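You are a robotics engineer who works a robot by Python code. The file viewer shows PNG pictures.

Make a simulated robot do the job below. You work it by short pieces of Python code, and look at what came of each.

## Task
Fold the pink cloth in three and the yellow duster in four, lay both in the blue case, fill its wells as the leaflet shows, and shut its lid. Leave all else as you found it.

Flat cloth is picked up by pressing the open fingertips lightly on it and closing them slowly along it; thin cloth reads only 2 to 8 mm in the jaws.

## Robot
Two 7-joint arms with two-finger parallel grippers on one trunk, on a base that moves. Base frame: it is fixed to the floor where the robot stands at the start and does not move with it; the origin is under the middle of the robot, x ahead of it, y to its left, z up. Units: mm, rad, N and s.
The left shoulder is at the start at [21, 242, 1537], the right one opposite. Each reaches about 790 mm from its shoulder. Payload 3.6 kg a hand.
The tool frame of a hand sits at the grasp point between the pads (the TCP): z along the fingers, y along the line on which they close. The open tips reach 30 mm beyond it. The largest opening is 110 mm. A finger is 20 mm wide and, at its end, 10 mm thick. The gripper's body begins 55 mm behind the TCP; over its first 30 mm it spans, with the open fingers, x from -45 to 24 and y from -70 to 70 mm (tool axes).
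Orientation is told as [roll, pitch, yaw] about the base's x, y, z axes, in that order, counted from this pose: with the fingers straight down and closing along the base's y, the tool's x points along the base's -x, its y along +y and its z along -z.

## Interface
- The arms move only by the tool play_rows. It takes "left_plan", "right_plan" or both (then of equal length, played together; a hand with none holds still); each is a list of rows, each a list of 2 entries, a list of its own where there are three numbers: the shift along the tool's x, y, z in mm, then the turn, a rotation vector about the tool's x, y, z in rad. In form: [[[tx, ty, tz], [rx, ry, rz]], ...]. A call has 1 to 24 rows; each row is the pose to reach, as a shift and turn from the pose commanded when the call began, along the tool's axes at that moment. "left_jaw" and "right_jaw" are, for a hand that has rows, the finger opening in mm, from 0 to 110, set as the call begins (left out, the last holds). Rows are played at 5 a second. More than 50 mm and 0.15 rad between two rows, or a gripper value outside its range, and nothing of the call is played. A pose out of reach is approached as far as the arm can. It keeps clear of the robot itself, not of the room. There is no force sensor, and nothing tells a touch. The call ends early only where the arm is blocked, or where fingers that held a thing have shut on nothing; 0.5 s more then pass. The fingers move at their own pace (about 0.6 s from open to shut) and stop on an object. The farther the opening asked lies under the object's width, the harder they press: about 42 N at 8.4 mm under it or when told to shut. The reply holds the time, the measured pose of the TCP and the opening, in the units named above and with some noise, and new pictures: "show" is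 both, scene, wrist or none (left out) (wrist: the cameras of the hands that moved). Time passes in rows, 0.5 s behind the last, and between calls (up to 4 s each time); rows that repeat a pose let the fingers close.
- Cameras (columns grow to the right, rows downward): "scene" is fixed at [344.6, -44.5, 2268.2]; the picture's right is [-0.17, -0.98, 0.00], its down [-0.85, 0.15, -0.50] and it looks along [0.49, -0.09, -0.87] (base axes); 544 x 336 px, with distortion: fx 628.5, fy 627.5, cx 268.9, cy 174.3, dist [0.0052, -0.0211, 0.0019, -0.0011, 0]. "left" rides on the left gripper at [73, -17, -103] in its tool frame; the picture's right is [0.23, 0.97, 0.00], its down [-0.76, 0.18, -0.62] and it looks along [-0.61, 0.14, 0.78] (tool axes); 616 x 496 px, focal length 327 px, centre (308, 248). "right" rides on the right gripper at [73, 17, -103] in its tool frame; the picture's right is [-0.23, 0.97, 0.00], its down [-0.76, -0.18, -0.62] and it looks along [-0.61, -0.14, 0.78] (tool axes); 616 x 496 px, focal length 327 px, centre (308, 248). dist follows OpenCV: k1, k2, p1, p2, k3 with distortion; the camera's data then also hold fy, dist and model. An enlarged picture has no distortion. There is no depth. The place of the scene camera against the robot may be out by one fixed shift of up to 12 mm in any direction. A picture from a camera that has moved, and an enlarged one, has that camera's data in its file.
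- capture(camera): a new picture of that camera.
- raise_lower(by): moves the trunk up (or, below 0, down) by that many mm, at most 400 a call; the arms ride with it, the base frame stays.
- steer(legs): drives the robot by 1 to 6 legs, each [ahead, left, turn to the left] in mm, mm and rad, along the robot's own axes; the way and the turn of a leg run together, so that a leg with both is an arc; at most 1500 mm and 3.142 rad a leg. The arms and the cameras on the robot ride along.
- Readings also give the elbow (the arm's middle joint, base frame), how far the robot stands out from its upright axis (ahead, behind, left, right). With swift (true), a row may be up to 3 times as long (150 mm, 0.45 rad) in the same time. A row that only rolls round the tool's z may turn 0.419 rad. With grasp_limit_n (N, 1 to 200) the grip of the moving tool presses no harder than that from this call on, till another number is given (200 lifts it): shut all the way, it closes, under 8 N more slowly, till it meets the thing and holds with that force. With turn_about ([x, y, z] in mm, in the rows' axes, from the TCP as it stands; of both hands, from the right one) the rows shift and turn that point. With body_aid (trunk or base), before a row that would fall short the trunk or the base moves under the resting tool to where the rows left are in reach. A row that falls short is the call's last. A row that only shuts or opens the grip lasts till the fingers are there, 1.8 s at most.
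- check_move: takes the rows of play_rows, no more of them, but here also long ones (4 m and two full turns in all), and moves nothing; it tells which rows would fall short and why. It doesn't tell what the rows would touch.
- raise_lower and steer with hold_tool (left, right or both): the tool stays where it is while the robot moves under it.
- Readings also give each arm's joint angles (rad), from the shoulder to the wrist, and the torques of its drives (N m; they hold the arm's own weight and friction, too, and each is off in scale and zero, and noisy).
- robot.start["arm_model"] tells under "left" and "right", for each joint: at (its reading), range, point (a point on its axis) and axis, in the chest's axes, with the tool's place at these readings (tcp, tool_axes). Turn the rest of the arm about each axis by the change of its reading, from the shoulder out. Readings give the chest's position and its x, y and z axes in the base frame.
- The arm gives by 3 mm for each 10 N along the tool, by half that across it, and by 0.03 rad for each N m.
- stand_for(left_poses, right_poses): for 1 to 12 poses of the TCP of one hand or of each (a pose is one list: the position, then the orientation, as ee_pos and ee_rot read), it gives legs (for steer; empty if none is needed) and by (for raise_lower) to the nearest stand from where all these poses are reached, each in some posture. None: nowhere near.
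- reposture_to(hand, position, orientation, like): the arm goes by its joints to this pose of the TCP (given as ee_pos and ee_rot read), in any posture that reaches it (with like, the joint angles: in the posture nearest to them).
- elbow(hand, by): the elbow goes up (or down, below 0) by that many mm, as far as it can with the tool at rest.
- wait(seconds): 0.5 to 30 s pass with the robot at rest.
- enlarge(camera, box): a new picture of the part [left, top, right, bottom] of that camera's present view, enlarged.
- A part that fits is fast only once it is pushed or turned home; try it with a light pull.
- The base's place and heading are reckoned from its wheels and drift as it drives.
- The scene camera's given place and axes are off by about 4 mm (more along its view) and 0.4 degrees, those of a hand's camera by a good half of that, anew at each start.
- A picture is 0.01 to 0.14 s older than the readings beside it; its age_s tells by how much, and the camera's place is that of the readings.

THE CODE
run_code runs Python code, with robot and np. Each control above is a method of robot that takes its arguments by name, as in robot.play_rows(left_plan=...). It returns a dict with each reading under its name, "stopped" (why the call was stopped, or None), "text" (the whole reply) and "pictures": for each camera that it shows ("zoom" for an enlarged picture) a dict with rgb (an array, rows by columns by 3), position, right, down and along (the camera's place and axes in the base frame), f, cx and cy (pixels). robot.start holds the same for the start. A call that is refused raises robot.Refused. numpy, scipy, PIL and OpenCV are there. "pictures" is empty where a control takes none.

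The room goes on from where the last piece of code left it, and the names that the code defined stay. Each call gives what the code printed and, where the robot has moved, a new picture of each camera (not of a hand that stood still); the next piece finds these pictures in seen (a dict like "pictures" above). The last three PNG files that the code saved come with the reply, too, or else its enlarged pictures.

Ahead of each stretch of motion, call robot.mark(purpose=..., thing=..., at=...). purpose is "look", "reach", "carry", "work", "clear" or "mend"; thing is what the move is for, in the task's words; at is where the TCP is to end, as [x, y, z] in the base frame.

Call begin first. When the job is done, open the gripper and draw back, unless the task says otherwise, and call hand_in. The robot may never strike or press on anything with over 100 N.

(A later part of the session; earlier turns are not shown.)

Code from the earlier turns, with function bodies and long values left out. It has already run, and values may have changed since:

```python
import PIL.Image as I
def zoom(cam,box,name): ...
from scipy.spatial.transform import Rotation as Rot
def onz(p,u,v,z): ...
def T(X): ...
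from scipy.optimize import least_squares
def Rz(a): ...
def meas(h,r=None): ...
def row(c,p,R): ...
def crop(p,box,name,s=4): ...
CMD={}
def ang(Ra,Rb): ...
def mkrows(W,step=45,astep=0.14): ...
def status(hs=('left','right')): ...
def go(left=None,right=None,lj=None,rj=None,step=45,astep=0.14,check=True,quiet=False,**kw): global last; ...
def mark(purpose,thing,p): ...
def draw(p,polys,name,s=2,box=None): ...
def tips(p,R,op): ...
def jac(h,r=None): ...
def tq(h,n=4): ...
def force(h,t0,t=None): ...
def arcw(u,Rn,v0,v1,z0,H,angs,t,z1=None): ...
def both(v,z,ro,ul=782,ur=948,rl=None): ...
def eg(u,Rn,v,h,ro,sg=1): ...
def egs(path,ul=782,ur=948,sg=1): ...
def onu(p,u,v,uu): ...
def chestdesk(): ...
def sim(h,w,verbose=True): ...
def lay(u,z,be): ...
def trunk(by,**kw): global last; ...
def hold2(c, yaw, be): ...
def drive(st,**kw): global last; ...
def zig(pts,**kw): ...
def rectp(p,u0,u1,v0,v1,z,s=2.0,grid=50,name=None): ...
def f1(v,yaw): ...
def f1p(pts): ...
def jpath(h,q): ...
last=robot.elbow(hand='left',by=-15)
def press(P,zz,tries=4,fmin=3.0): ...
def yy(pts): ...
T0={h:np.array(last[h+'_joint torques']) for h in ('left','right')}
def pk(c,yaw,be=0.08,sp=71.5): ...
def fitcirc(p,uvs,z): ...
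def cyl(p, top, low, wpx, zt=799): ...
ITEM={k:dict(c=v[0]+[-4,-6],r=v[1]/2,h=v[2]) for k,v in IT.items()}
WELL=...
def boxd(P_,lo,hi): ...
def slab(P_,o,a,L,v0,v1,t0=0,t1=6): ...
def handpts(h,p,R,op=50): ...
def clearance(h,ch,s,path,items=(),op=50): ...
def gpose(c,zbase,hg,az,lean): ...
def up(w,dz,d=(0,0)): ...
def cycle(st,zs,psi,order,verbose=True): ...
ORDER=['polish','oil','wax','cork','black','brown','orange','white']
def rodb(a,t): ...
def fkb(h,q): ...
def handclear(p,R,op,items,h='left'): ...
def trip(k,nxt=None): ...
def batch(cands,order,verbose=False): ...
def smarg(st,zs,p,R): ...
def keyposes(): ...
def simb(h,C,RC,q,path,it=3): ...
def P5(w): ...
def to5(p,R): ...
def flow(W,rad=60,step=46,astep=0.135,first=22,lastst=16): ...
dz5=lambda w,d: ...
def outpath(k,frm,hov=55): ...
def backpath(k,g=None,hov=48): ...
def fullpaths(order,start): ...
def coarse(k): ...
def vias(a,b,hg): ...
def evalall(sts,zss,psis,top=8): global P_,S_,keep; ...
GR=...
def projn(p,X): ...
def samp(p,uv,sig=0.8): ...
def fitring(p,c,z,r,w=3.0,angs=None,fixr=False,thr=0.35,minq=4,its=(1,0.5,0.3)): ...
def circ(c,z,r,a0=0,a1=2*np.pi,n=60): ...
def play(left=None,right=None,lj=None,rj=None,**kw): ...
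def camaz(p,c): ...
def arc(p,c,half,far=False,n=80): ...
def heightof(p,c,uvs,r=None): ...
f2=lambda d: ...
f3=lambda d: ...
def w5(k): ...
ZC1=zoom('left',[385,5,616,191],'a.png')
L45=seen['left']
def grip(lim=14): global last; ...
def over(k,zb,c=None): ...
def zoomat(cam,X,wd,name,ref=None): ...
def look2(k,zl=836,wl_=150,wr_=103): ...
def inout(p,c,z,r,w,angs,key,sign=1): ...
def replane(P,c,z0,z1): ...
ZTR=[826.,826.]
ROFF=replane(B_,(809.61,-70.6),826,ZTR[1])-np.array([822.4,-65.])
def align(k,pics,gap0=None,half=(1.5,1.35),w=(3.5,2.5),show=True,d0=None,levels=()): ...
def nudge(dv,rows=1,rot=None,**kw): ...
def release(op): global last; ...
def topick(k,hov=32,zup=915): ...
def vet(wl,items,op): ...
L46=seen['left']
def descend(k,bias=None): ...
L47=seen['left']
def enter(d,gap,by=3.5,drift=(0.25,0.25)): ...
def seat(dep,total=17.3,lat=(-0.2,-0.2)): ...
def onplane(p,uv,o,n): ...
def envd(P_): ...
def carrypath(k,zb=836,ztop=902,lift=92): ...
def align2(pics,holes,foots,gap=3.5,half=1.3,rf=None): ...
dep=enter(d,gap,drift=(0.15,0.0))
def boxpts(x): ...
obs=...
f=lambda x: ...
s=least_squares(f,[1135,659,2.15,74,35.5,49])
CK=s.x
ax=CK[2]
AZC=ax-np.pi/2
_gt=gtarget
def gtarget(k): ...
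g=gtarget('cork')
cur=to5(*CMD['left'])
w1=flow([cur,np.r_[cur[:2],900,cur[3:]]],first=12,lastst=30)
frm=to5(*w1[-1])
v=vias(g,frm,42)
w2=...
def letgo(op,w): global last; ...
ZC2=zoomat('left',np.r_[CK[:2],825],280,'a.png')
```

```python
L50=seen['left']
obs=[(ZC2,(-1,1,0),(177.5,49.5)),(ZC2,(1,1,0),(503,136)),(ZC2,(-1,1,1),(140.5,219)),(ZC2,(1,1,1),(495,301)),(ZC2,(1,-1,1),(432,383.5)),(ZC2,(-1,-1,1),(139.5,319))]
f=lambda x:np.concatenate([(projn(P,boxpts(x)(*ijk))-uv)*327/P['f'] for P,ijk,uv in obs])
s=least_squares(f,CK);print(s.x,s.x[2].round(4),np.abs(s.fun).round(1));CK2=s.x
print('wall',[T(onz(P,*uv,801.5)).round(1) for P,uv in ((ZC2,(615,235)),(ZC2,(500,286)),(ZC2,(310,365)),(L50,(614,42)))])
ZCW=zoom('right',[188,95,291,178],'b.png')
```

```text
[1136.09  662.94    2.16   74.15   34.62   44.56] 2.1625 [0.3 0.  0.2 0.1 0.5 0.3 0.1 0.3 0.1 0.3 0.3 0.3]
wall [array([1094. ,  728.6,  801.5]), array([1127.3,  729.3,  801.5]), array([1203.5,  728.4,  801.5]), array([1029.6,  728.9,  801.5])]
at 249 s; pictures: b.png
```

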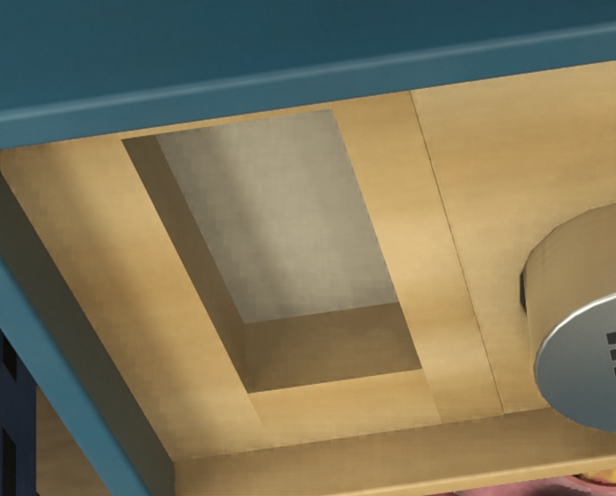

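```python
CW=np.array([T(onz(ZCW,*uv,ZTR[1]))[:2] for uv in ((121,140),(332,108),(421,368.5),(249,392))]);print(CW,CW.mean(0)-ROFF,[np.linalg.norm(CW[i]-CW[i-1]).round(1) for i in range(4)])
aw=np.mean([np.arctan2(*(CW[3]-CW[0])[::-1]),np.arctan2(*(CW[2]-CW[1])[::-1])]);print('well axis',aw)
print('floor depth',ZTR[1]-T(onu(ZCW,320,313,CW[2:,0].mean()))[2] if False else '')
f=lambda x:np.concatenate([(projn(P,boxpts(x)(*ijk,803))-uv)*327/P['f'] for P,ijk,uv in obs])
s=least_squares(f,CK);print(s.x);CK2=s.x
WELL['cork']=tuple(CW.mean(0)-ROFF)
ITEM['cork'].update(c=CK2[:2].copy(),ax=CK2[2]);GR['cork']=(38.5,CK2[2]-np.pi/2-0.002,0.6,-1.571,88)
descend('cork')
ZC3=zoomat('left',np.r_[CK[:2],828],300,'a.png')
```

```text
[[ 754.23 -299.66]
 [ 754.15 -261.38]
 [ 830.47 -262.23]
 [ 829.95 -299.59]] [ 795.67 -278.87] [np.float64(75.7), np.float64(38.3), np.float64(76.3), np.float64(37.4)]
well axis -0.005126532341009058
floor depth 
[1135.    661.99    2.16   73.37   34.26   44.09]
t 250.1
left p [1121.4   652.68  855.4 ] dp [-0.8   0.45  1.29] drot(mrad) [ 4.54  0.62 -0.14] open 87.9 q [-0.639, 0.382, 1.061, 1.307, 0.723, -0.916, 0.803] elb [ 766.44  519.38 1102.  ]
at [1130.78  659.03  838.92    0.59    0.6 ] want [1131.    658.83  839.1     0.59    0.6 ]
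at 250 s; pictures: scene, left, a.png
```

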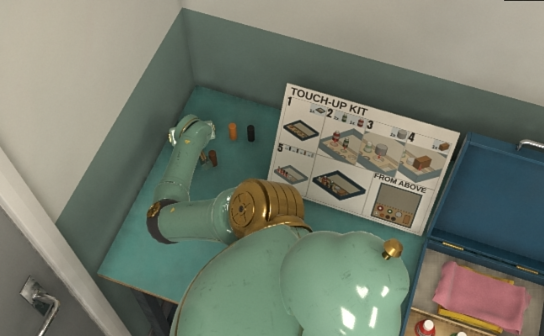

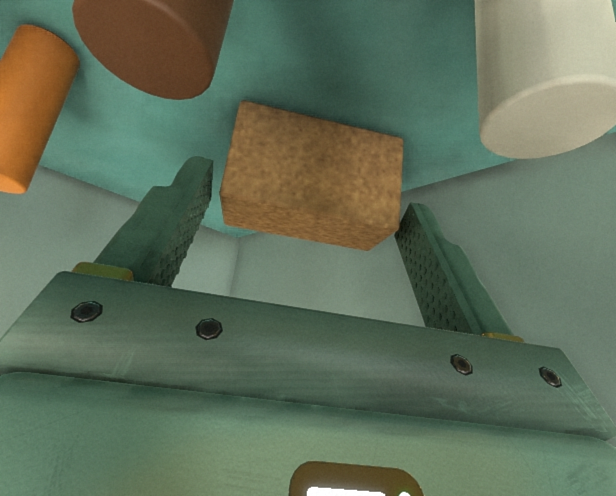

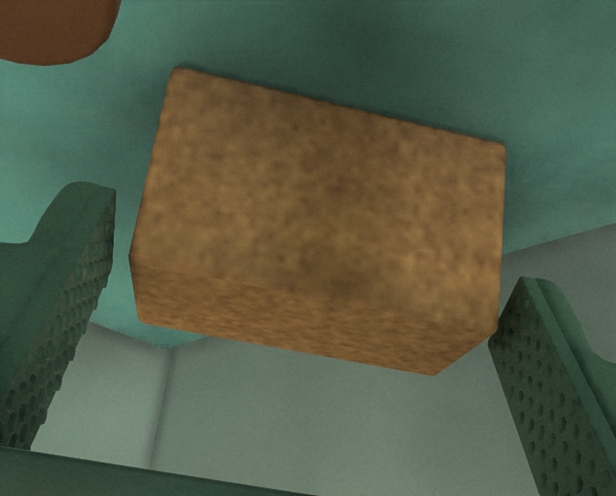

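```python
L51=seen['left']
grip(16)
ZC4=zoomat('left',np.r_[CK[:2],828],300,'a.png')
```

```text
t 251.5 None open 74.2
left p [1121.78  653.02  855.7 ] dp [-0.42  0.79  1.59] drot(mrad) [ 4.54  0.62 -0.14] open 74.2 q [-0.639, 0.382, 1.061, 1.306, 0.723, -0.916, 0.801] elb [ 767.31  519.89 1103.1 ]
at 251 s; pictures: scene, left, a.png
```

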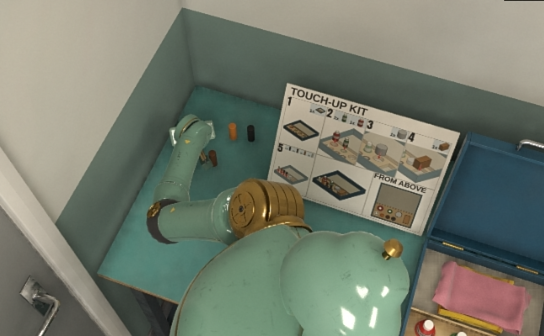

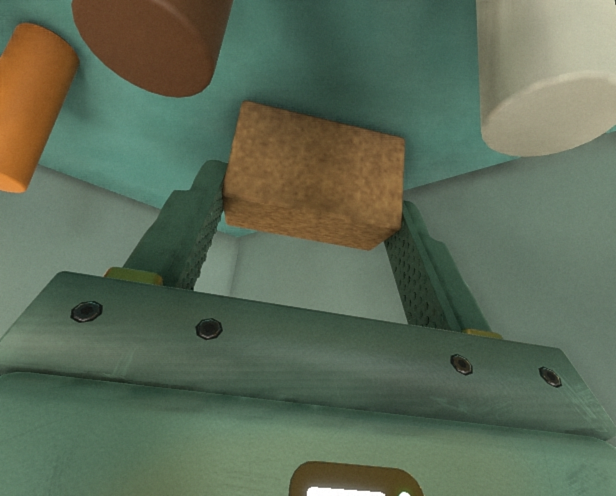

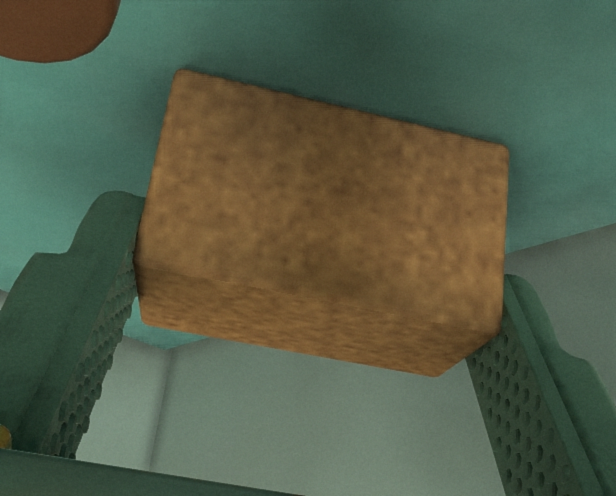

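```python
obs=[(ZC4,(-1,1,0),(175.5,67.5)),(ZC4,(1,1,0),(510,147)),(ZC4,(1,1,1),(501,332)),(ZC4,(1,-1,1),(439,377.5)),(ZC4,(-1,-1,1),(142.5,323.5))]
f=lambda x:np.concatenate([(projn(P,boxpts(np.r_[x[:3],74.7,x[4],x[5]])(*ijk,x[3]))-uv)*327/P['f'] for P,ijk,uv in obs]+[[0.5*(x[4]-35),0.3*(x[5]-45)]])
s=least_squares(f,np.r_[CK2[:3],801.5,35,45]);print(s.x,s.x[2].round(4),np.abs(s.fun).round(1))
p,R=meas('left');e=np.array([np.cos(s.x[2]),np.sin(s.x[2]),0])
HOLD=dict(base=R.T@(np.r_[s.x[:2],s.x[3]]-p),axis=R.T@np.array([0,0,1.]),long=R.T@e,r=17.5);print({k:np.round(v,4).tolist() for k,v in HOLD.items()})
BIAS=np.array([-2.7,1.8]);GR['cork']=GR['cork'][:3]+(-np.pi/2-0.005-0.004,88)
wl=carrypath('cork',zb=836.5,ztop=908,lift=88);vet(wl,ORDER[4:],75)
print(np.array([np.r_[p+R@HOLD['base'],to5(p,R)[3]] for p,R in wl]).round(2))
p,R=P5(over('cork',809));print('camera at seat',p+R@[73,-17,-103])
```

```text
[1137.01  664.36    2.16  800.7    34.99   44.85] 2.1626 [0.3 0.2 0.3 0.2 0.3 0.1 0.  0.  0.4 0.1 0.  0. ]
{'base': [15.5172, 0.7323, 56.07], 'axis': [-0.5663, 0.0041, -0.8242], 'long': [0.0042, 1.0, 0.0021], 'r': 17.5}
left err 0.0 mg [0.38, 0.2, 1.4, 0.19, 1.99, 1.2, 1.98] Emin [ 665.52  136.15 1014.23] Emax [ 781.52  541.23 1124.7 ] Wmax [1033.01  592.56 1117.11]
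28 {'wall': 12}
[[1137.46  663.32  816.94    0.59]
 [1137.46  663.32  845.98    0.59]
 [1133.36  650.33  884.01    0.57]
 [1119.59  606.77  885.21    0.5 ]
 [1105.7   562.91  883.76    0.44]
 [1091.78  518.99  882.32    0.37]
 [1078.6   474.59  880.77    0.29]
 [1067.28  429.08  878.99    0.19]
 [1058.21  384.66  877.07    0.05]
 [1051.05  344.55  875.23   -0.08]
 [1043.79  304.54  873.41   -0.21]
 [1035.07  263.2   872.     -0.34]
 [1023.48  219.14  871.47   -0.48]
 [1008.97  173.9   872.03   -0.6 ]
 [ 992.11  129.83  873.74   -0.71]
 [ 973.12   87.    876.56   -0.81]
 [ 952.7    45.11  880.12   -0.9 ]
 [ 932.18    3.35  883.71   -0.99]
 [ 911.64  -38.32  887.31   -1.08]
 [ 891.09  -79.9   890.9    -1.16]
 [ 870.53 -121.38  894.49   -1.25]
 [ 849.99 -162.74  898.07   -1.34]
 [ 829.45 -203.99  901.65   -1.42]
 [ 808.93 -245.11  905.22   -1.51]
 [ 793.36 -276.28  890.42   -1.58]
 [ 792.97 -277.07  863.33   -1.58]
 [ 792.97 -277.07  846.75   -1.58]
 [ 792.97 -277.07  836.5    -1.58]]
camera at seat [ 779.17 -141.45  907.83]
at 251 s; pictures: none, as the robot has not moved
```

```python
mark('carry','cork block',P5(over('cork',808))[0])
play(left=wl)
A_,B_=look2('cork',wl_=240,wr_=120)
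p,R=meas('left');print('base',p+R@HOLD['base'],R@HOLD['long'],R@HOLD['axis'])
```

```text
t 257.7
left p [ 793.35 -258.85  888.6 ] dp [ 0.94 -0.65 -2.94] drot(mrad) [ 0.96 -4.14  0.33] open 74.2 q [0.504, -0.159, -0.616, 1.152, 0.464, -1.189, 0.316] elb [ 788.75  137.2  1063.  ]
base [ 794.14 -277.66  833.55] [ 1.   -0.01  0.  ] [-0. -0.  1.]
at 258 s; pictures: scene, left, a.png, b.png
```

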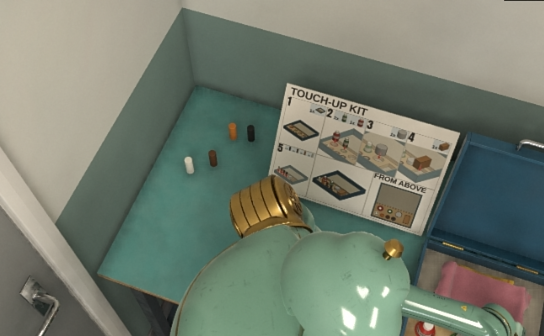

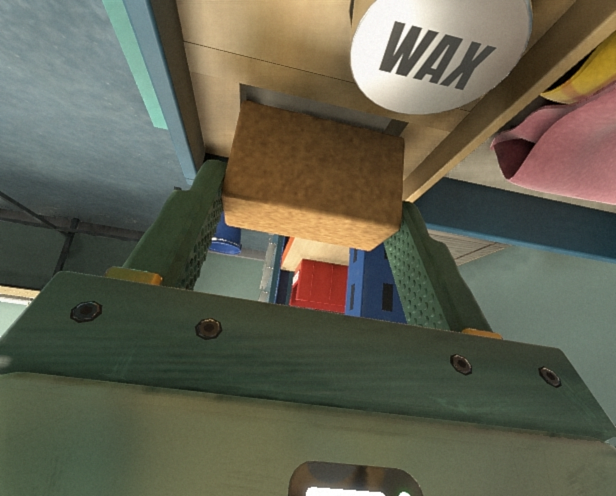

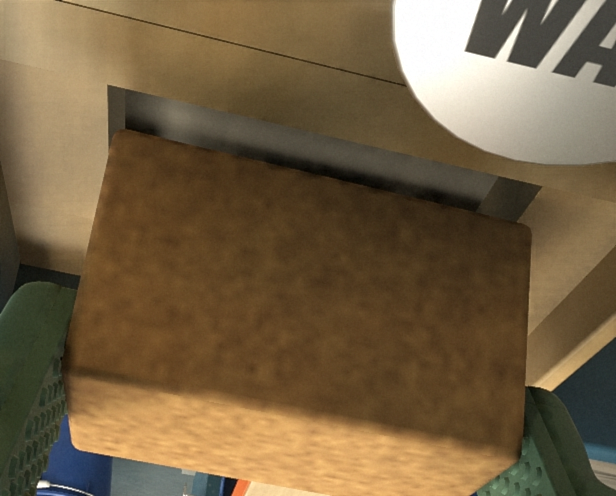

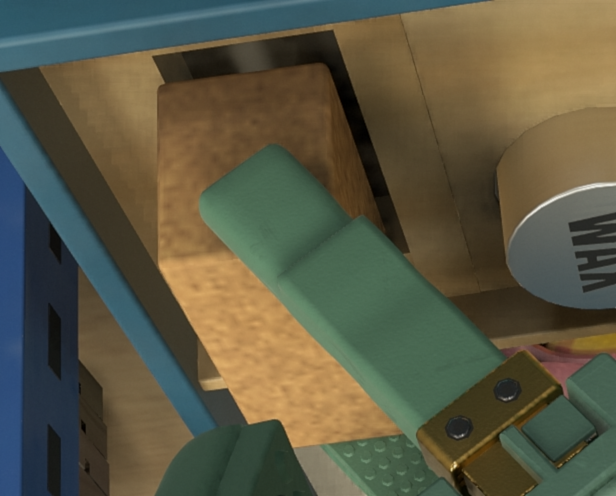

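```python
def edge(P,a,b,w=5,n=30):
    a=np.array(a,float);b=np.array(b,float);t=(b-a)/np.linalg.norm(b-a);nn=np.array([-t[1],t[0]]);d=np.arange(-w,w+.01,0.1)
    C=a+(b-a)*np.linspace(0,1,n)[:,None];uv=C[:,None]+nn*d[None,:,None];g=np.linalg.norm(np.gradient(samp(P,uv,1.0),axis=1),axis=2);j=g.argmax(1)
    s=least_squares(lambda x:x[0]+x[1]*np.linspace(0,1,n)-d[j],[0,0],loss='cauchy',f_scale=0.4).x
    return a+nn*s[0],b+nn*(s[0]+s[1])
def cross(l1,l2):
    h=lambda p:np.r_[p,1];x=np.cross(np.cross(h(l1[0]),h(l1[1])),np.cross(h(l2[0]),h(l2[1])));return x[:2]/x[2]
hn=edge(A_,(125,89),(530,183));hl=edge(A_,(107.3,90),(108.5,140),3);hr=edge(A_,(540,190),(520,218),3)
cn=edge(A_,(135,132),(515,222));cl=edge(A_,(112,145),(72,330));cr=edge(A_,(532,240),(526,380))
hL=[cross(hn,hl),cross(hn,hr)];cL=[cross(cn,cl),cross(cn,cr)]
hn=edge(B_,(160,55),(325,31));hl=edge(B_,(154,60),(163,80),3);hr=edge(B_,(335,38),(406,243));cn=edge(B_,(170,83),(315,63));cl=edge(B_,(158,100),(160,250));cr=edge(B_,(335,90),(372,205),4)
hR=[cross(hn,hl),cross(hn,hr)];cR=[cross(cn,cl),cross(cn,cr)];print(hL,cL,hR,cR)
gap=4.5
for it in range(3):
    HLp=np.array([T(onz(A_,*uv,ZTR[0]))[:2] for uv in hL]);CLp=np.array([T(onz(A_,*uv,ZTR[0]+gap))[:2] for uv in cL])
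    HRp=np.array([T(onz(B_,*uv,ZTR[1]))[:2] for uv in hR]);CRp=np.array([T(onz(B_,*uv,ZTR[1]+gap))[:2] for uv in cR])
    Lh,Lc=np.linalg.norm(HLp[1]-HLp[0]),np.linalg.norm(CLp[1]-CLp[0]);Wh,Wc=np.linalg.norm(HRp[1]-HRp[0]),np.linalg.norm(CRp[1]-CRp[0])
    yL=CLp.mean(0)-HLp.mean(0)+[0,1.05];yR=CRp.mean(0)-HRp.mean(0)-[1.05,0];A=[]
    for P,c,z in ((A_,CLp.mean(0),ZTR[0]+gap),(B_,CRp.mean(0),ZTR[1]+gap)):
        o=T(np.array(P['position']));A.append(np.c_[np.eye(2),(c-o[:2])/(o[2]-z)])
    A=np.vstack(A);y=np.r_[yL,yR];x=np.linalg.lstsq(A,y,rcond=None)[0];gap+=x[2]
an=lambda Q:np.arctan2(*(Q[1]-Q[0])[::-1])
print('len',Lh,Lc,'wid',Wh,Wc,'d',x[:2],'gap',gap,'res',A@x-y,'yaw cork-well',round(an(CLp)-an(HLp),4),round(an(CRp)-an(HRp),4));d=x[:2]
print(HLp,CLp,HRp,CRp)
```

```text
[array([106.84,  83.72]), array([542.07, 185.61])] [array([114.61, 126.08]), array([531.98, 225.46])] [array([151.25,  55.34]), array([332.48,  29.14])] [array([156.56,  84.52]), array([326.28,  61.14])]
len 77.51745281986376 74.80019324678892 wid 38.14848969735157 35.557186483636215 d [ 0.81 -1.04] gap 6.44823161532768 res [-0.29  0.28  0.29 -0.28] yaw cork-well -0.0146 -0.0084
[[ 755.84 -259.13]
 [ 833.35 -258.58]] [[ 758.3  -260.95]
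 [ 833.1  -261.51]] [[ 754.03 -299.55]
 [ 754.31 -261.4 ]] [[ 755.47 -299.01]
 [ 756.02 -263.46]]
at 258 s; pictures: none, as the robot has not moved
```

```python
gap=6.1;p,R=CMD['left'];R2=Rz(0.013)@R;lat=np.array([-1.45,0.85,0]);T0['left']=np.array(last['left_joint torques']);p0,R0m=meas('left')
go(left=[(p+lat+[0,0,-2],R2),(p+lat+[0,0,-4.6],R2),(p+lat+[0,0,-(gap+3.5)],R2)],check=False)
p1,R1m=meas('left');print('moved',p1-p0,'foot moved',p1+R1m@HOLD['base']-p0-R0m@HOLD['base'],1000*Rot.from_matrix(R1m@R0m.T).as_rotvec(),'force',force('left',T0['left'])[:3]);dep=p0[2]-p1[2]-gap
A_,B_=look2('cork',wl_=240,wr_=120)
```

```text
t 258.6
left p [ 792.31 -258.07  879.5 ] dp [ 1.35 -0.71 -2.44] drot(mrad) [ 1.02 -4.12  2.33] open 74.2 q [0.499, -0.164, -0.623, 1.122, 0.436, -1.152, 0.326] elb [ 787.97  137.55 1063.  ]
moved [-1.04  0.78 -9.1 ] foot moved [-0.76  0.8  -9.1 ] [ 0. -0. 15.] force [ 0.49 -2.65 -1.08]
at 259 s; pictures: scene, left, a.png, b.png
```

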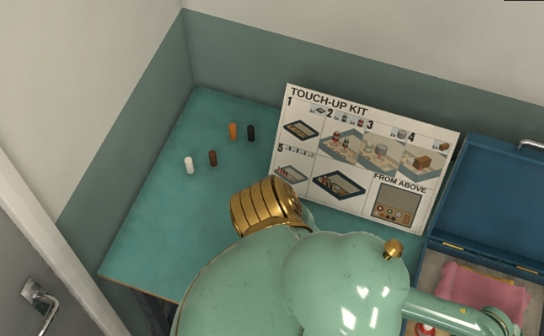

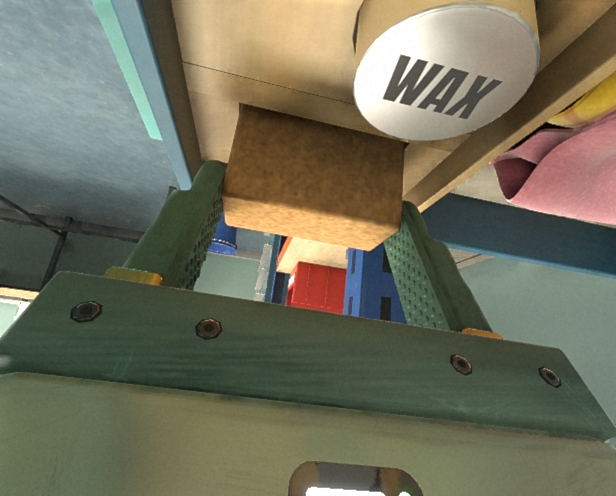

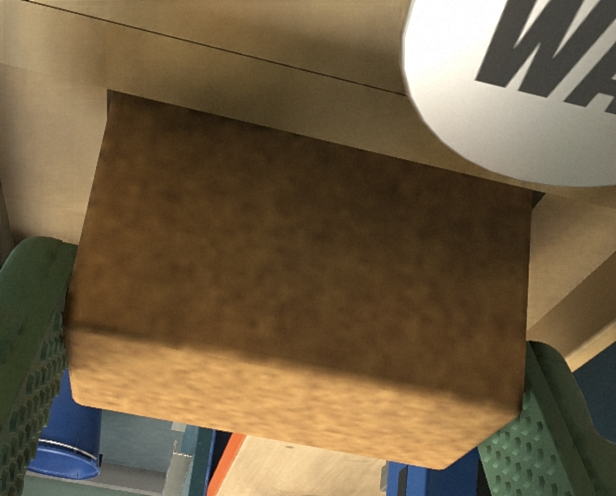

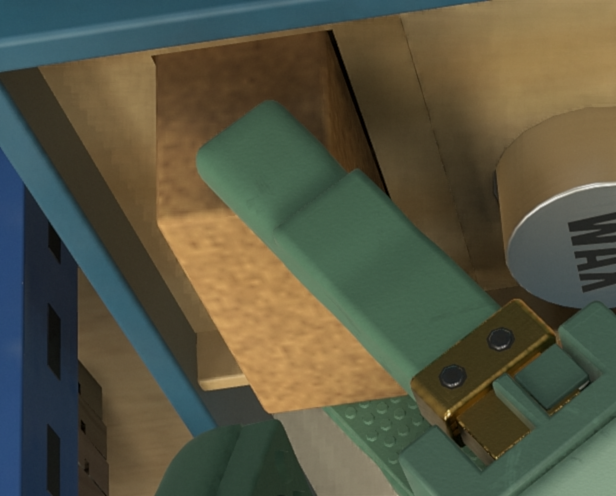

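```python
Z_=zoom('right',[230,90,450,267],'a.png')
p,R=meas('left');print(p+R@[73,-17,-103])
```

```text
[ 774.38 -139.82  923.34]
at 259 s; pictures: a.png
```

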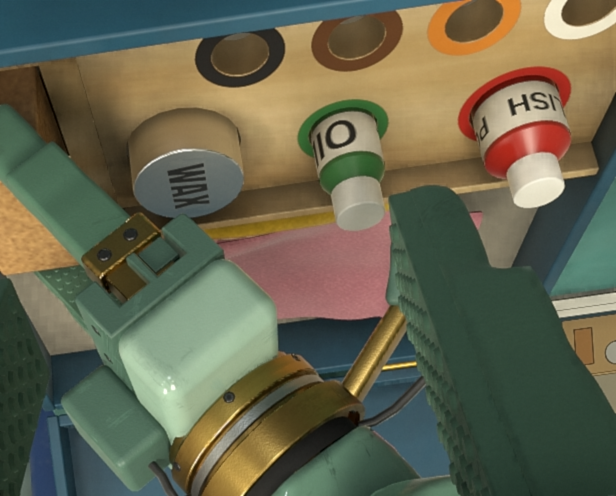

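```python
seat(dep,total=17.0,lat=(-0.3,0.3))
A_,B_=look2('cork',wl_=240,wr_=120)
ITEM['black'].update(c=np.array([1193.7,509.8]));GR['black']=(46.5,-0.5,0.35,-1.45,36)
def leave(k,hov=32,zup=900):
    g=gtarget(k);cur=to5(*CMD['left']);v=vias(g,cur,42)
    return flow([cur,np.r_[cur[:2],918,cur[3:]],v[1],v[0],np.r_[g[:2],915,g[3:]],dz5(g,hov)],rad=[28,120,70,24],first=12,lastst=10)
wl=leave('black');vet(wl+[P5(gtarget('black'))],ORDER[5:],36);print(np.array([to5(*w) for w in wl]).round(2))
```

```text
t 259.5
left p [ 791.85 -257.29  866.1 ] dp [ 1.2  -0.24 -1.84] drot(mrad) [-1.98 -4.13  4.34] open 74.2 q [0.503, -0.164, -0.634, 1.072, 0.422, -1.087, 0.309] elb [ 787.97  137.55 1063.  ]
depth 16.4 moved [ -0.46   0.78 -13.4 ] force [ 1.   -4.37  0.33]
left err 0.0 mg [0.11, 0.23, 1.63, 0.25, 1.27, 1.2, 2.52] Emin [ 741.47  138.84 1017.02] Emax [ 861.74  583.11 1189.36] Wmax [1129.72  544.33 1114.76]
25 {'leaf': 21, 'orange': 10}
[[ 790.7  -268.35  867.01   -1.57    0.6 ]
 [ 790.74 -268.26  892.62   -1.57    0.6 ]
 [ 802.39 -244.47  917.53   -1.54    0.59]
 [ 822.74 -202.87  916.86   -1.5     0.58]
 [ 843.11 -161.26  916.13   -1.45    0.57]
 [ 863.47 -119.64  915.4    -1.41    0.56]
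 [ 883.85  -78.01  914.68   -1.37    0.55]
 [ 904.22  -36.37  913.95   -1.32    0.54]
 [ 924.6     5.27  913.22   -1.28    0.53]
 [ 944.98   46.92  912.5    -1.24    0.52]
 [ 965.3    88.6   911.79   -1.19    0.51]
 [ 984.28  130.94  911.42   -1.14    0.5 ]
 [1000.99  174.3   911.61   -1.09    0.49]
 [1015.34  218.54  912.38   -1.03    0.47]
 [1027.33  263.52  913.72   -0.96    0.46]
 [1036.95  309.09  915.6    -0.89    0.44]
 [1045.39  354.9   917.76   -0.81    0.42]
 [1055.76  400.25  919.72   -0.73    0.4 ]
 [1078.54  440.53  920.32   -0.66    0.39]
 [1113.88  470.1   919.19   -0.6     0.37]
 [1154.91  490.96  917.03   -0.55    0.36]
 [1185.64  506.16  911.18   -0.51    0.35]
 [1192.89  509.74  892.21   -0.5     0.35]
 [1192.93  509.76  879.26   -0.5     0.35]]
at 260 s; pictures: scene, left, a.png, b.png
```

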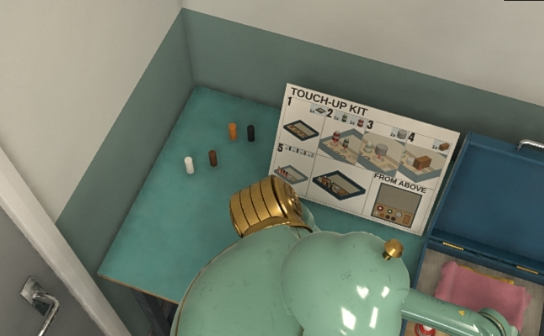

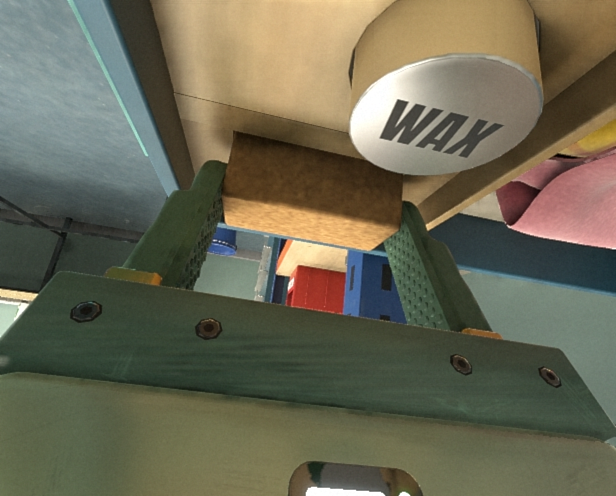

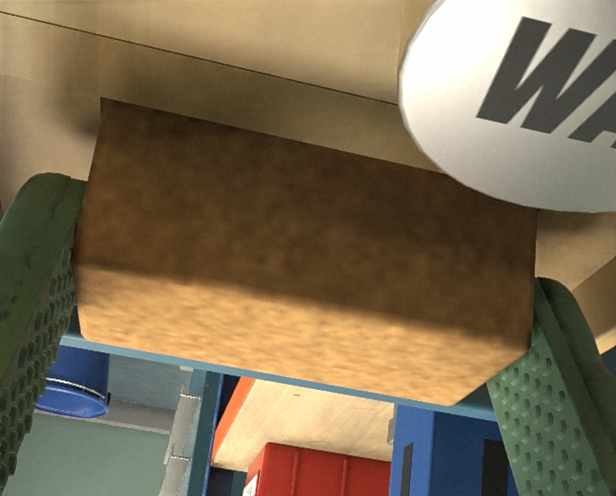

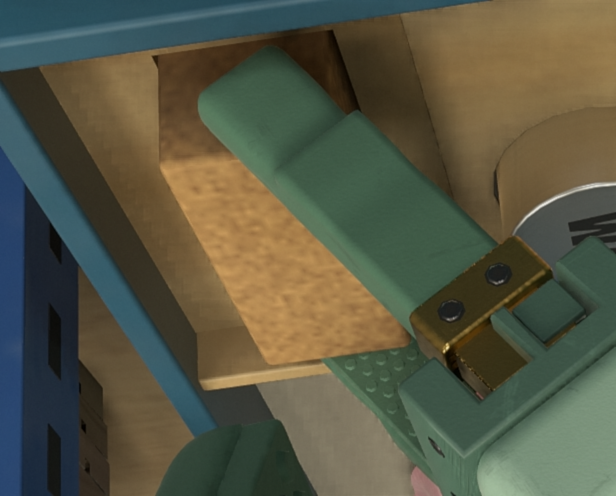

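```python
g=gtarget('black');cur=to5(*CMD['left']);w1=flow([cur,np.r_[cur[:2],890,cur[3:]]],first=12,lastst=30)
frm=to5(*w1[-1]);v=vias(g,frm,42);w2=flow([frm,np.r_[frm[0]+18,frm[1]+36,918,frm[3:]],v[1],v[0],np.r_[g[:2],915,g[3:]],dz5(g,32)],rad=[30,120,70,24],first=30,lastst=10)
vet(w1+w2,ORDER[5:],36);print(len(w1),len(w2))
mark('clear','cork block',w1[-1][0])
release(79.5)
play(left=w1,quiet=True)
mark('reach','black stick',P5(g)[0])
play(left=w2,lj=36)
ZK1=zoomat('left',np.r_[ITEM['black']['c'],832],190,'a.png')
ZRw=zoom('right',[195,60,475,285],'b.png')
```

```text
left err 0.0 mg [0.11, 0.23, 1.63, 0.25, 1.26, 1.21, 2.53] Emin [ 742.74  138.78 1017.74] Emax [ 856.63  584.24 1191.67] Wmax [1129.72  544.33 1114.78]
24 {'leaf': 21, 'orange': 21}
2 22
open 79.2 None
t 265.9
left p [1186.7   513.95  899.  ] dp [-0.21  0.9   0.95] drot(mrad) [ 1.51 -3.11 -0.25] open 36.2 q [-0.654, 0.682, 0.92, 1.297, 1.48, -1.276, -0.145] elb [ 846.87  536.44 1143.1 ]
at 266 s; pictures: scene, left, a.png, b.png
```

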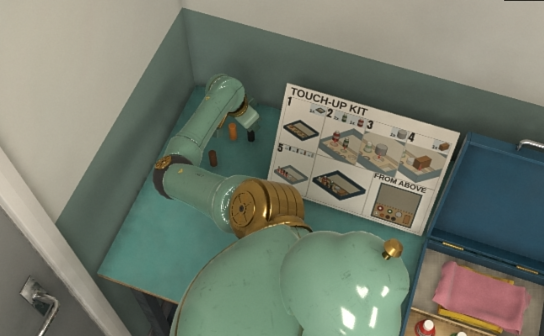

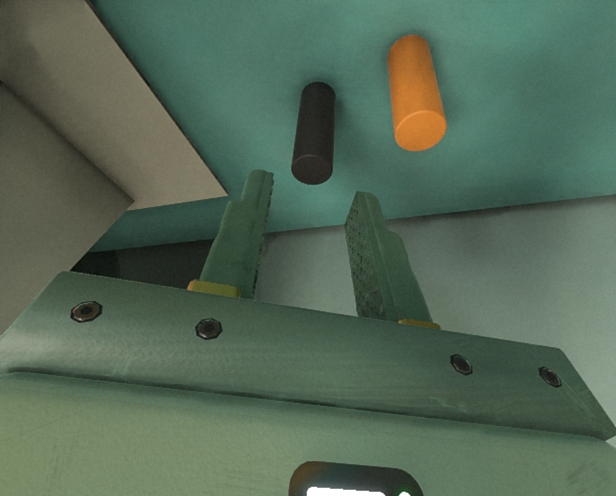

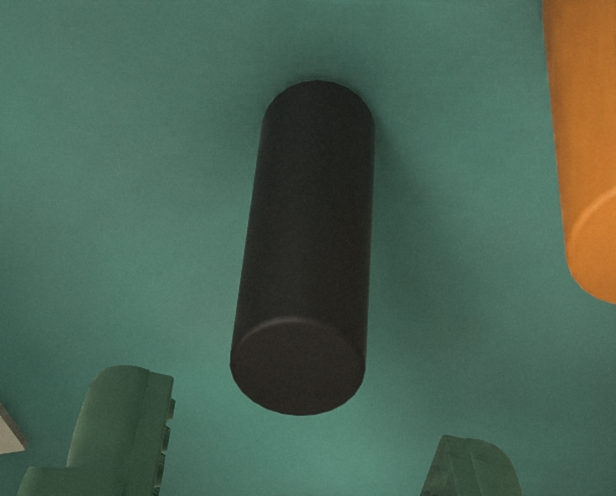

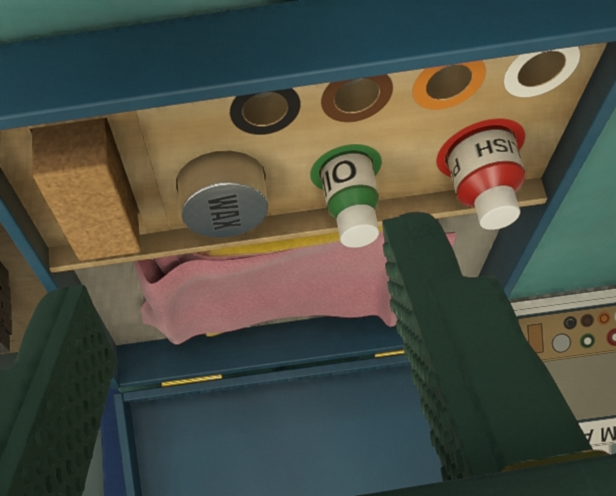

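```python
def findstick(k,P,z=801.5):
    b=fitring(P,ITEM[k]['c'],z,10,w=3,angs=arc(P,ITEM[k]['c'],1.4));t=fitring(P,b[0],z+56.5,10,w=2.5,angs=arc(P,b[0],1.4,far=True));print(k,'foot',b,'top',t)
    assert b[2]>50 and abs(b[1]-10)<0.6 and np.linalg.norm(b[0]-ITEM[k]['c'])<6
    ITEM[k].update(c=b[0]);return b
findstick('black',ZK1);print(handclear(*P5(gtarget('black')),36,ORDER[5:]))
descend('black')
Z_=zoomat('left',np.r_[ITEM['black']['c'],835],220,'a.png')
```

```text
black foot (array([1194.21,  509.39]), np.float64(9.951169670052066), 80, 0.0016754546630171063) top (array([1194.19,  509.62]), np.float64(9.747849671489107), 80, 0.04813227080782756)
('orange', 11)
t 266.8
left p [1187.14  513.39  865.5 ] dp [-0.39  1.2   0.95] drot(mrad) [ 0.69 -2.66 -0.6 ] open 36.2 q [-0.572, 0.674, 0.859, 1.183, 1.442, -1.204, -0.239] elb [ 853.65  522.91 1130.2 ]
at [1193.21  510.12  846.73   -0.5     0.35] want [1193.44  509.36  847.26   -0.5     0.35]
at 267 s; pictures: scene, left, a.png
```

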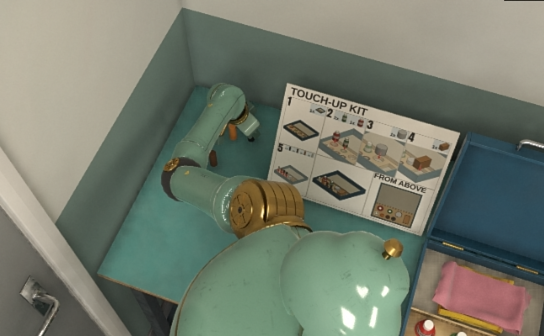

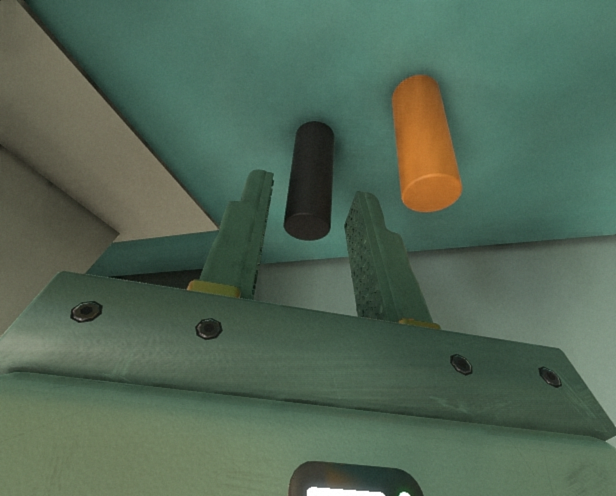

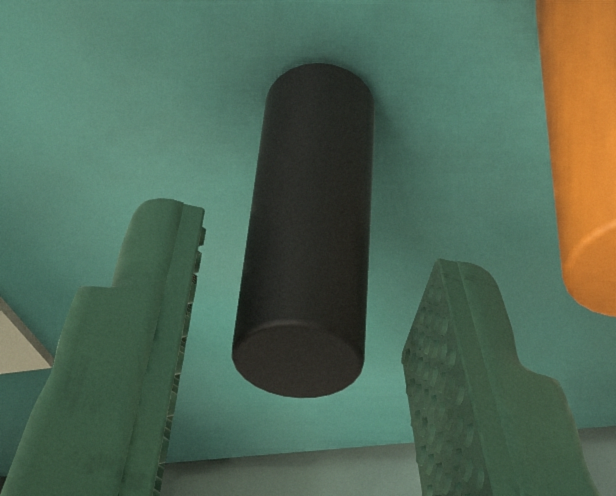

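```python
def holdstick(k,z=801.5):
    global HOLD
    grip(13);Z_=zoomat('left',np.r_[ITEM[k]['c'],835],220,'a.png')
    b=fitring(Z_,ITEM[k]['c'],z,10,w=2.5,angs=arc(Z_,ITEM[k]['c'],1.4));print(b)
    assert 17<last['left_opening']<22 and b[2]>50
    p,R=meas('left');HOLD=dict(base=R.T@(np.r_[b[0],z]-p),axis=R.T@np.array([0,0,1.]),r=10.0);print(HOLD)
holdstick('black')
BIAS=np.array([-2.6,1.6])
wl=carrypath('black',zb=836.5,ztop=906,lift=85);vet(wl,ORDER[5:],21)
print(np.array([np.r_[p+R@HOLD['base'],to5(p,R)[3]] for p,R in wl]).round(2))
```

```text
t 268.5 None open 19.0
left p [1187.    512.85  865.8 ] dp [-0.53  0.65  1.25] drot(mrad) [ 0.69 -2.66 -0.6 ] open 19.0 q [-0.572, 0.674, 0.857, 1.185, 1.442, -1.204, -0.236] elb [ 853.65  522.91 1130.2 ]
(array([1194.12,  510.29]), np.float64(9.925437498086303), 80, 0.05118531936596504)
{'base': array([15.16,  1.05, 62.93]), 'axis': array([-0.34,  0.  , -0.94]), 'r': 10.0}
left err 0.0 mg [0.23, 0.28, 1.55, 0.22, 1.32, 0.69, 2.09] Emin [ 739.31  166.5  1019.19] Emax [ 851.26  567.46 1163.93] Wmax [1130.36  543.41 1145.53]
24 {'leaf': 20, 'orange': 19}
[[1194.48  509.6   818.38   -0.5 ]
 [1194.48  509.6   848.13   -0.5 ]
 [1178.16  501.65  883.61   -0.52]
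 [1136.81  481.51  883.36   -0.56]
 [1097.25  458.11  881.89   -0.61]
 [1067.23  423.34  880.01   -0.67]
 [1051.15  380.2   877.9    -0.74]
 [1042.71  334.76  875.76   -0.81]
 [1034.04  289.38  873.73   -0.87]
 [1022.44  244.65  872.64   -0.94]
 [1007.24  201.03  872.74   -1.  ]
 [ 988.55  158.84  874.01   -1.05]
 [ 966.55  118.36  876.45   -1.1 ]
 [ 941.57   79.76  879.97   -1.15]
 [ 915.84   41.68  883.76   -1.19]
 [ 890.11    3.61  887.55   -1.24]
 [ 864.38  -34.45  891.34   -1.28]
 [ 838.66  -72.5   895.13   -1.32]
 [ 812.94 -110.55  898.92   -1.37]
 [ 787.22 -148.59  902.71   -1.41]
 [ 765.92 -180.08  891.72   -1.45]
 [ 764.9  -181.6   863.94   -1.45]
 [ 764.9  -181.6   846.89   -1.45]
 [ 764.9  -181.6   836.5    -1.45]]
at 269 s; pictures: scene, left, a.png
```

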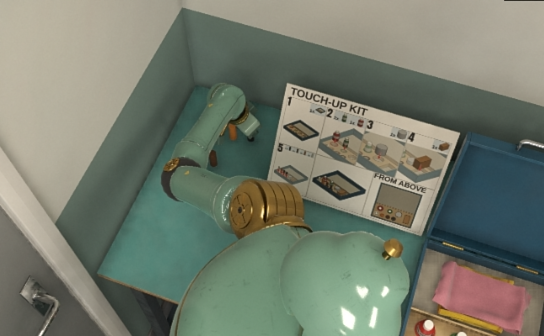

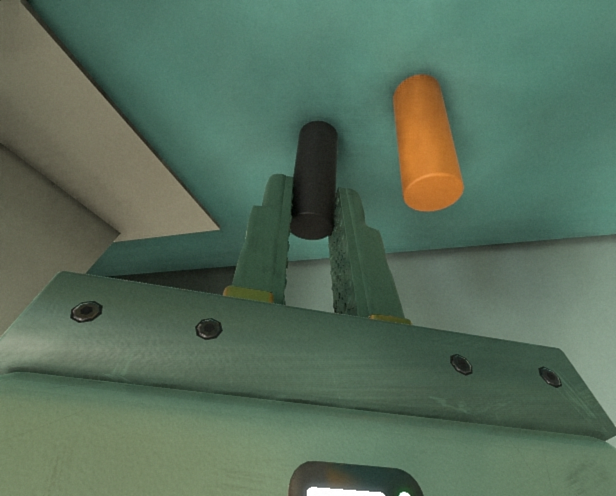

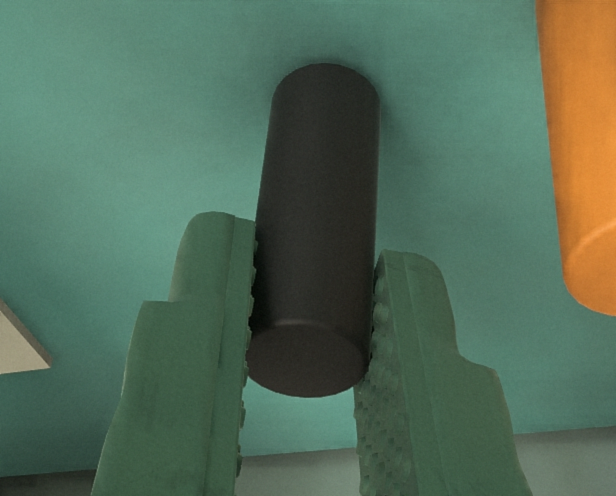

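```python
mark('carry','black stick',P5(over('black',808))[0])
play(left=wl)
A_,B_=look2('black',wl_=120)
I.fromarray(A_['rgb']).save('c.png')
p,R=meas('left');print('base',p+R@HOLD['base'],R@HOLD['axis'])
```

```text
t 273.7
left p [ 763.91 -174.91  898.3 ] dp [ 0.94 -0.46 -2.52] drot(mrad) [ 3.55 -4.3   4.42] open 19.0 q [0.386, -0.091, -0.724, 1.477, 0.606, -1.745, 0.78] elb [ 785.01  175.59 1044.  ]
base [ 766.15 -181.83  833.97] [-0.   -0.01  1.  ]
at 274 s; pictures: scene, left, a.png, b.png, c.png
```

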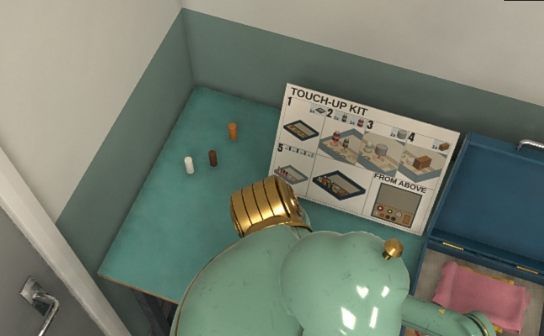

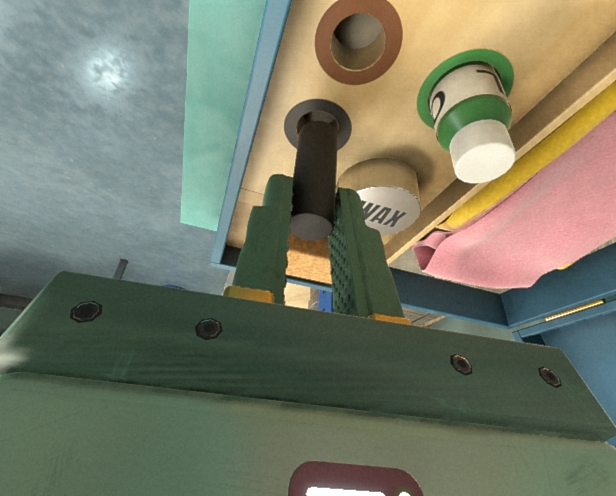

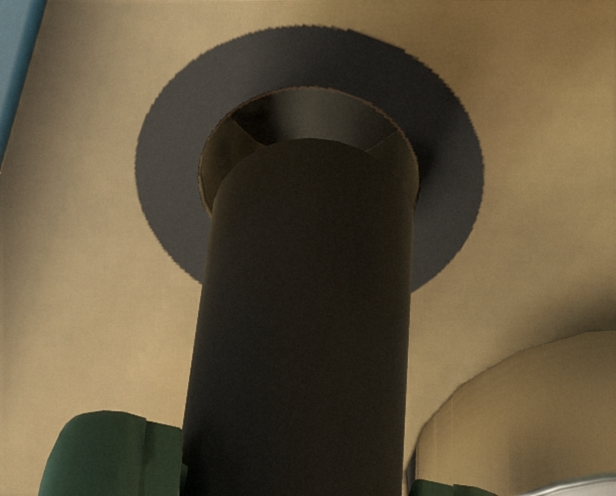

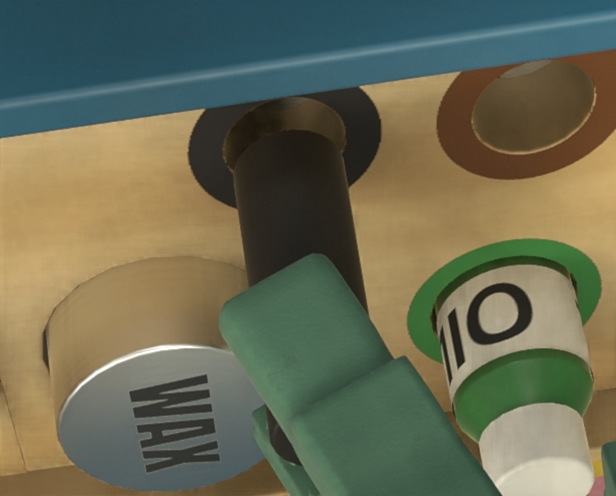

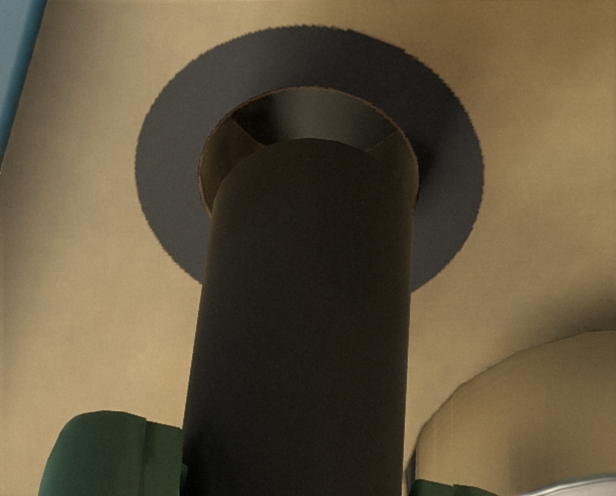

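```python
def silh(P,c,zb,r,hs,w=1.8):
    """lateral place of an upright cylinder's two outlines at heights hs above zb -> centre shift at the foot, slope, radius"""
    o=T(np.array(P['position']));dv=np.array(c)-o[:2];D=np.linalg.norm(dv);dv/=D;n=np.array([-dv[1],dv[0]]);d=np.arange(-w,w+.001,0.04);out=[]
    for sg in (1,-1):
        t=np.arcsin(r/D);nn=sg*n*np.cos(t)-dv*np.sin(t);X=np.array(c)+nn*(r+d)[:,None]
        uv=np.array([projn(P,np.c_[X,np.full(len(X),zb+h)]) for h in hs]);g=np.linalg.norm(np.gradient(samp(P,uv,0.8),axis=1),axis=2);j=g.argmax(1)
        s=least_squares(lambda x:x[0]+x[1]*np.array(hs)-d[j],[np.median(d[j]),0],loss='cauchy',f_scale=0.08).x;out.append(s)
    return n,(out[0][0]-out[1][0])/2,(out[0][1]-out[1][1])/2,r+(out[0][0]+out[1][0])/2
def alignstick(k,pics,d0=(0,0),gap=5.0):
    H=[]
    for i,P in enumerate(pics):
        c0=np.array(WELL[k])+(ROFF if i else 0);a=camaz(P,c0)
        an=np.linspace(a-1.9,a+1.9,90) if i==0 else np.r_[np.linspace(a-2.1,a-1.15,40),np.linspace(a+1.15,a+2.1,40)]
        H.append(fitring(P,c0,ZTR[i],17.7,w=3,angs=an,fixr=(i==1)))
    d=np.array(d0,float)
    for it in range(3):
        N=[];y=[];info=[]
        for i,P in enumerate(pics):
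            n,s,sl,r=silh(P,H[i][0]+d,ZTR[i]+gap,10.0,np.arange(2,24,1.0),w=2.0 if it==0 else 0.9);N.append(n);y.append(s);info.append((round(sl,3),round(r,2)))
        d=d+np.linalg.solve(np.array(N),np.array(y))
        gs=[]
        for i,P in enumerate(pics):
            hh=np.arange(-3,3,0.1)+gap;A=arc(P,H[i][0],0.9,n=40);X=H[i][0]+d+10*np.c_[np.cos(A),np.sin(A)]
            uv=np.array([projn(P,np.c_[X,np.full(len(X),ZTR[i]+h)]) for h in hh]);g=np.linalg.norm(np.gradient(samp(P,uv,0.8),axis=0),axis=2).mean(1);gs.append(hh[g.argmax()])
        gap=gs[0]
    for i,P in enumerate(pics):
        print(' cam',i,'ring',H[i][0],round(H[i][1],2),H[i][2],'tilt,r',info[i],'gap',round(gs[i],1))
        draw(P,[(circ(H[i][0],ZTR[i],H[i][1]),(0,255,255)),(circ(H[i][0],ZTR[i],11.1),(0,255,255)),(circ(H[i][0]+d,ZTR[i]+gap,10),(255,255,0))],'ab'[i]+'.png',s=1)
    print('foot - well',d,'gap',round(gap,1));return d,gap
d,gap=alignstick('black',(A_,B_),d0=(0.5,0.5))
```

```text
cam 0 ring [ 766.86 -182.94] 17.75 90 tilt,r (np.float64(-0.005), np.float64(9.92)) gap 5.5
 cam 1 ring [ 764.38 -184.7 ] 17.7 80 tilt,r (np.float64(-0.003), np.float64(10.14)) gap 5.7
foot - well [ 0.79 -0.06] gap 5.5
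at 274 s; pictures: a.png, b.png
```

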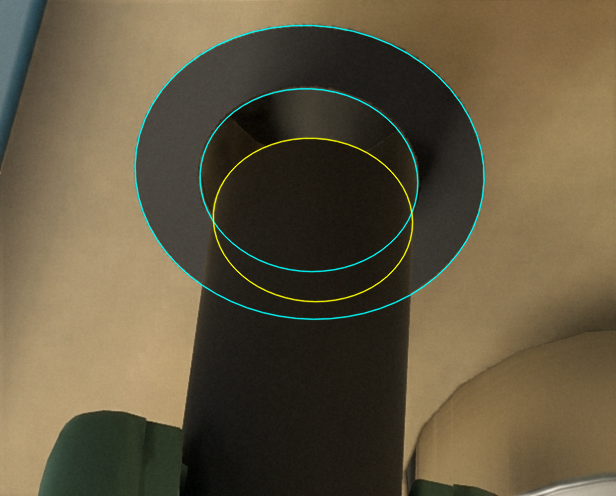

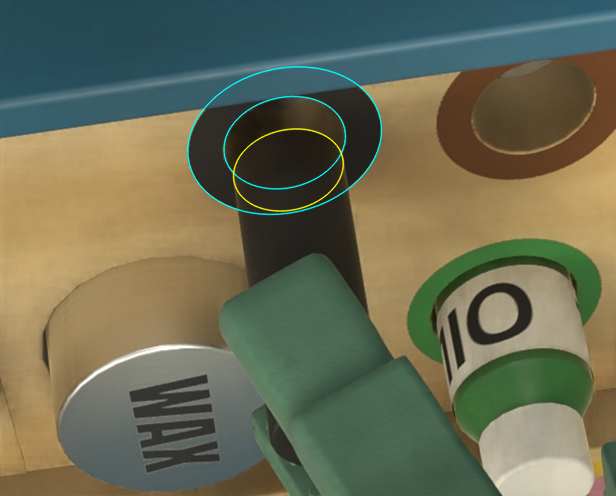

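```python
def insert(d,gap,total=17.2,drift=(0.25,0.0)):
    p,R=CMD['left'];T0['left']=np.array(last['left_joint torques']);p0=meas('left')[0];lat=np.r_[-np.array(d)-drift,0]
    zs=[max(0,gap-3)*0.7,gap-0.5,gap+4,gap+10.5,gap+total-1.5,gap+total] if np.linalg.norm(d)>0.9 else [max(0,gap-2),gap+3,gap+10.5,gap+total]
    go(left=[(p+lat+[0,0,-z],R) for z in zs],check=False)
    mv=meas('left')[0]-p0;print('depth',round(-mv[2]-gap,1),'moved',mv,'force',force('left',T0['left'])[:3])
insert(d,gap)
A_,B_=look2('black',wl_=150)
```

```text
t 274.9
left p [ 762.97 -174.3   875.8 ] dp [ 1.04  0.09 -2.32] drot(mrad) [ 3.55 -4.3   6.42] open 19.0 q [0.386, -0.08, -0.749, 1.412, 0.571, -1.646, 0.756] elb [ 787.    177.92 1042.9 ]
depth 17.0 moved [ -0.94   0.61 -22.5 ] force [-0.22  4.5   4.62]
at 275 s; pictures: scene, left, a.png, b.png
```

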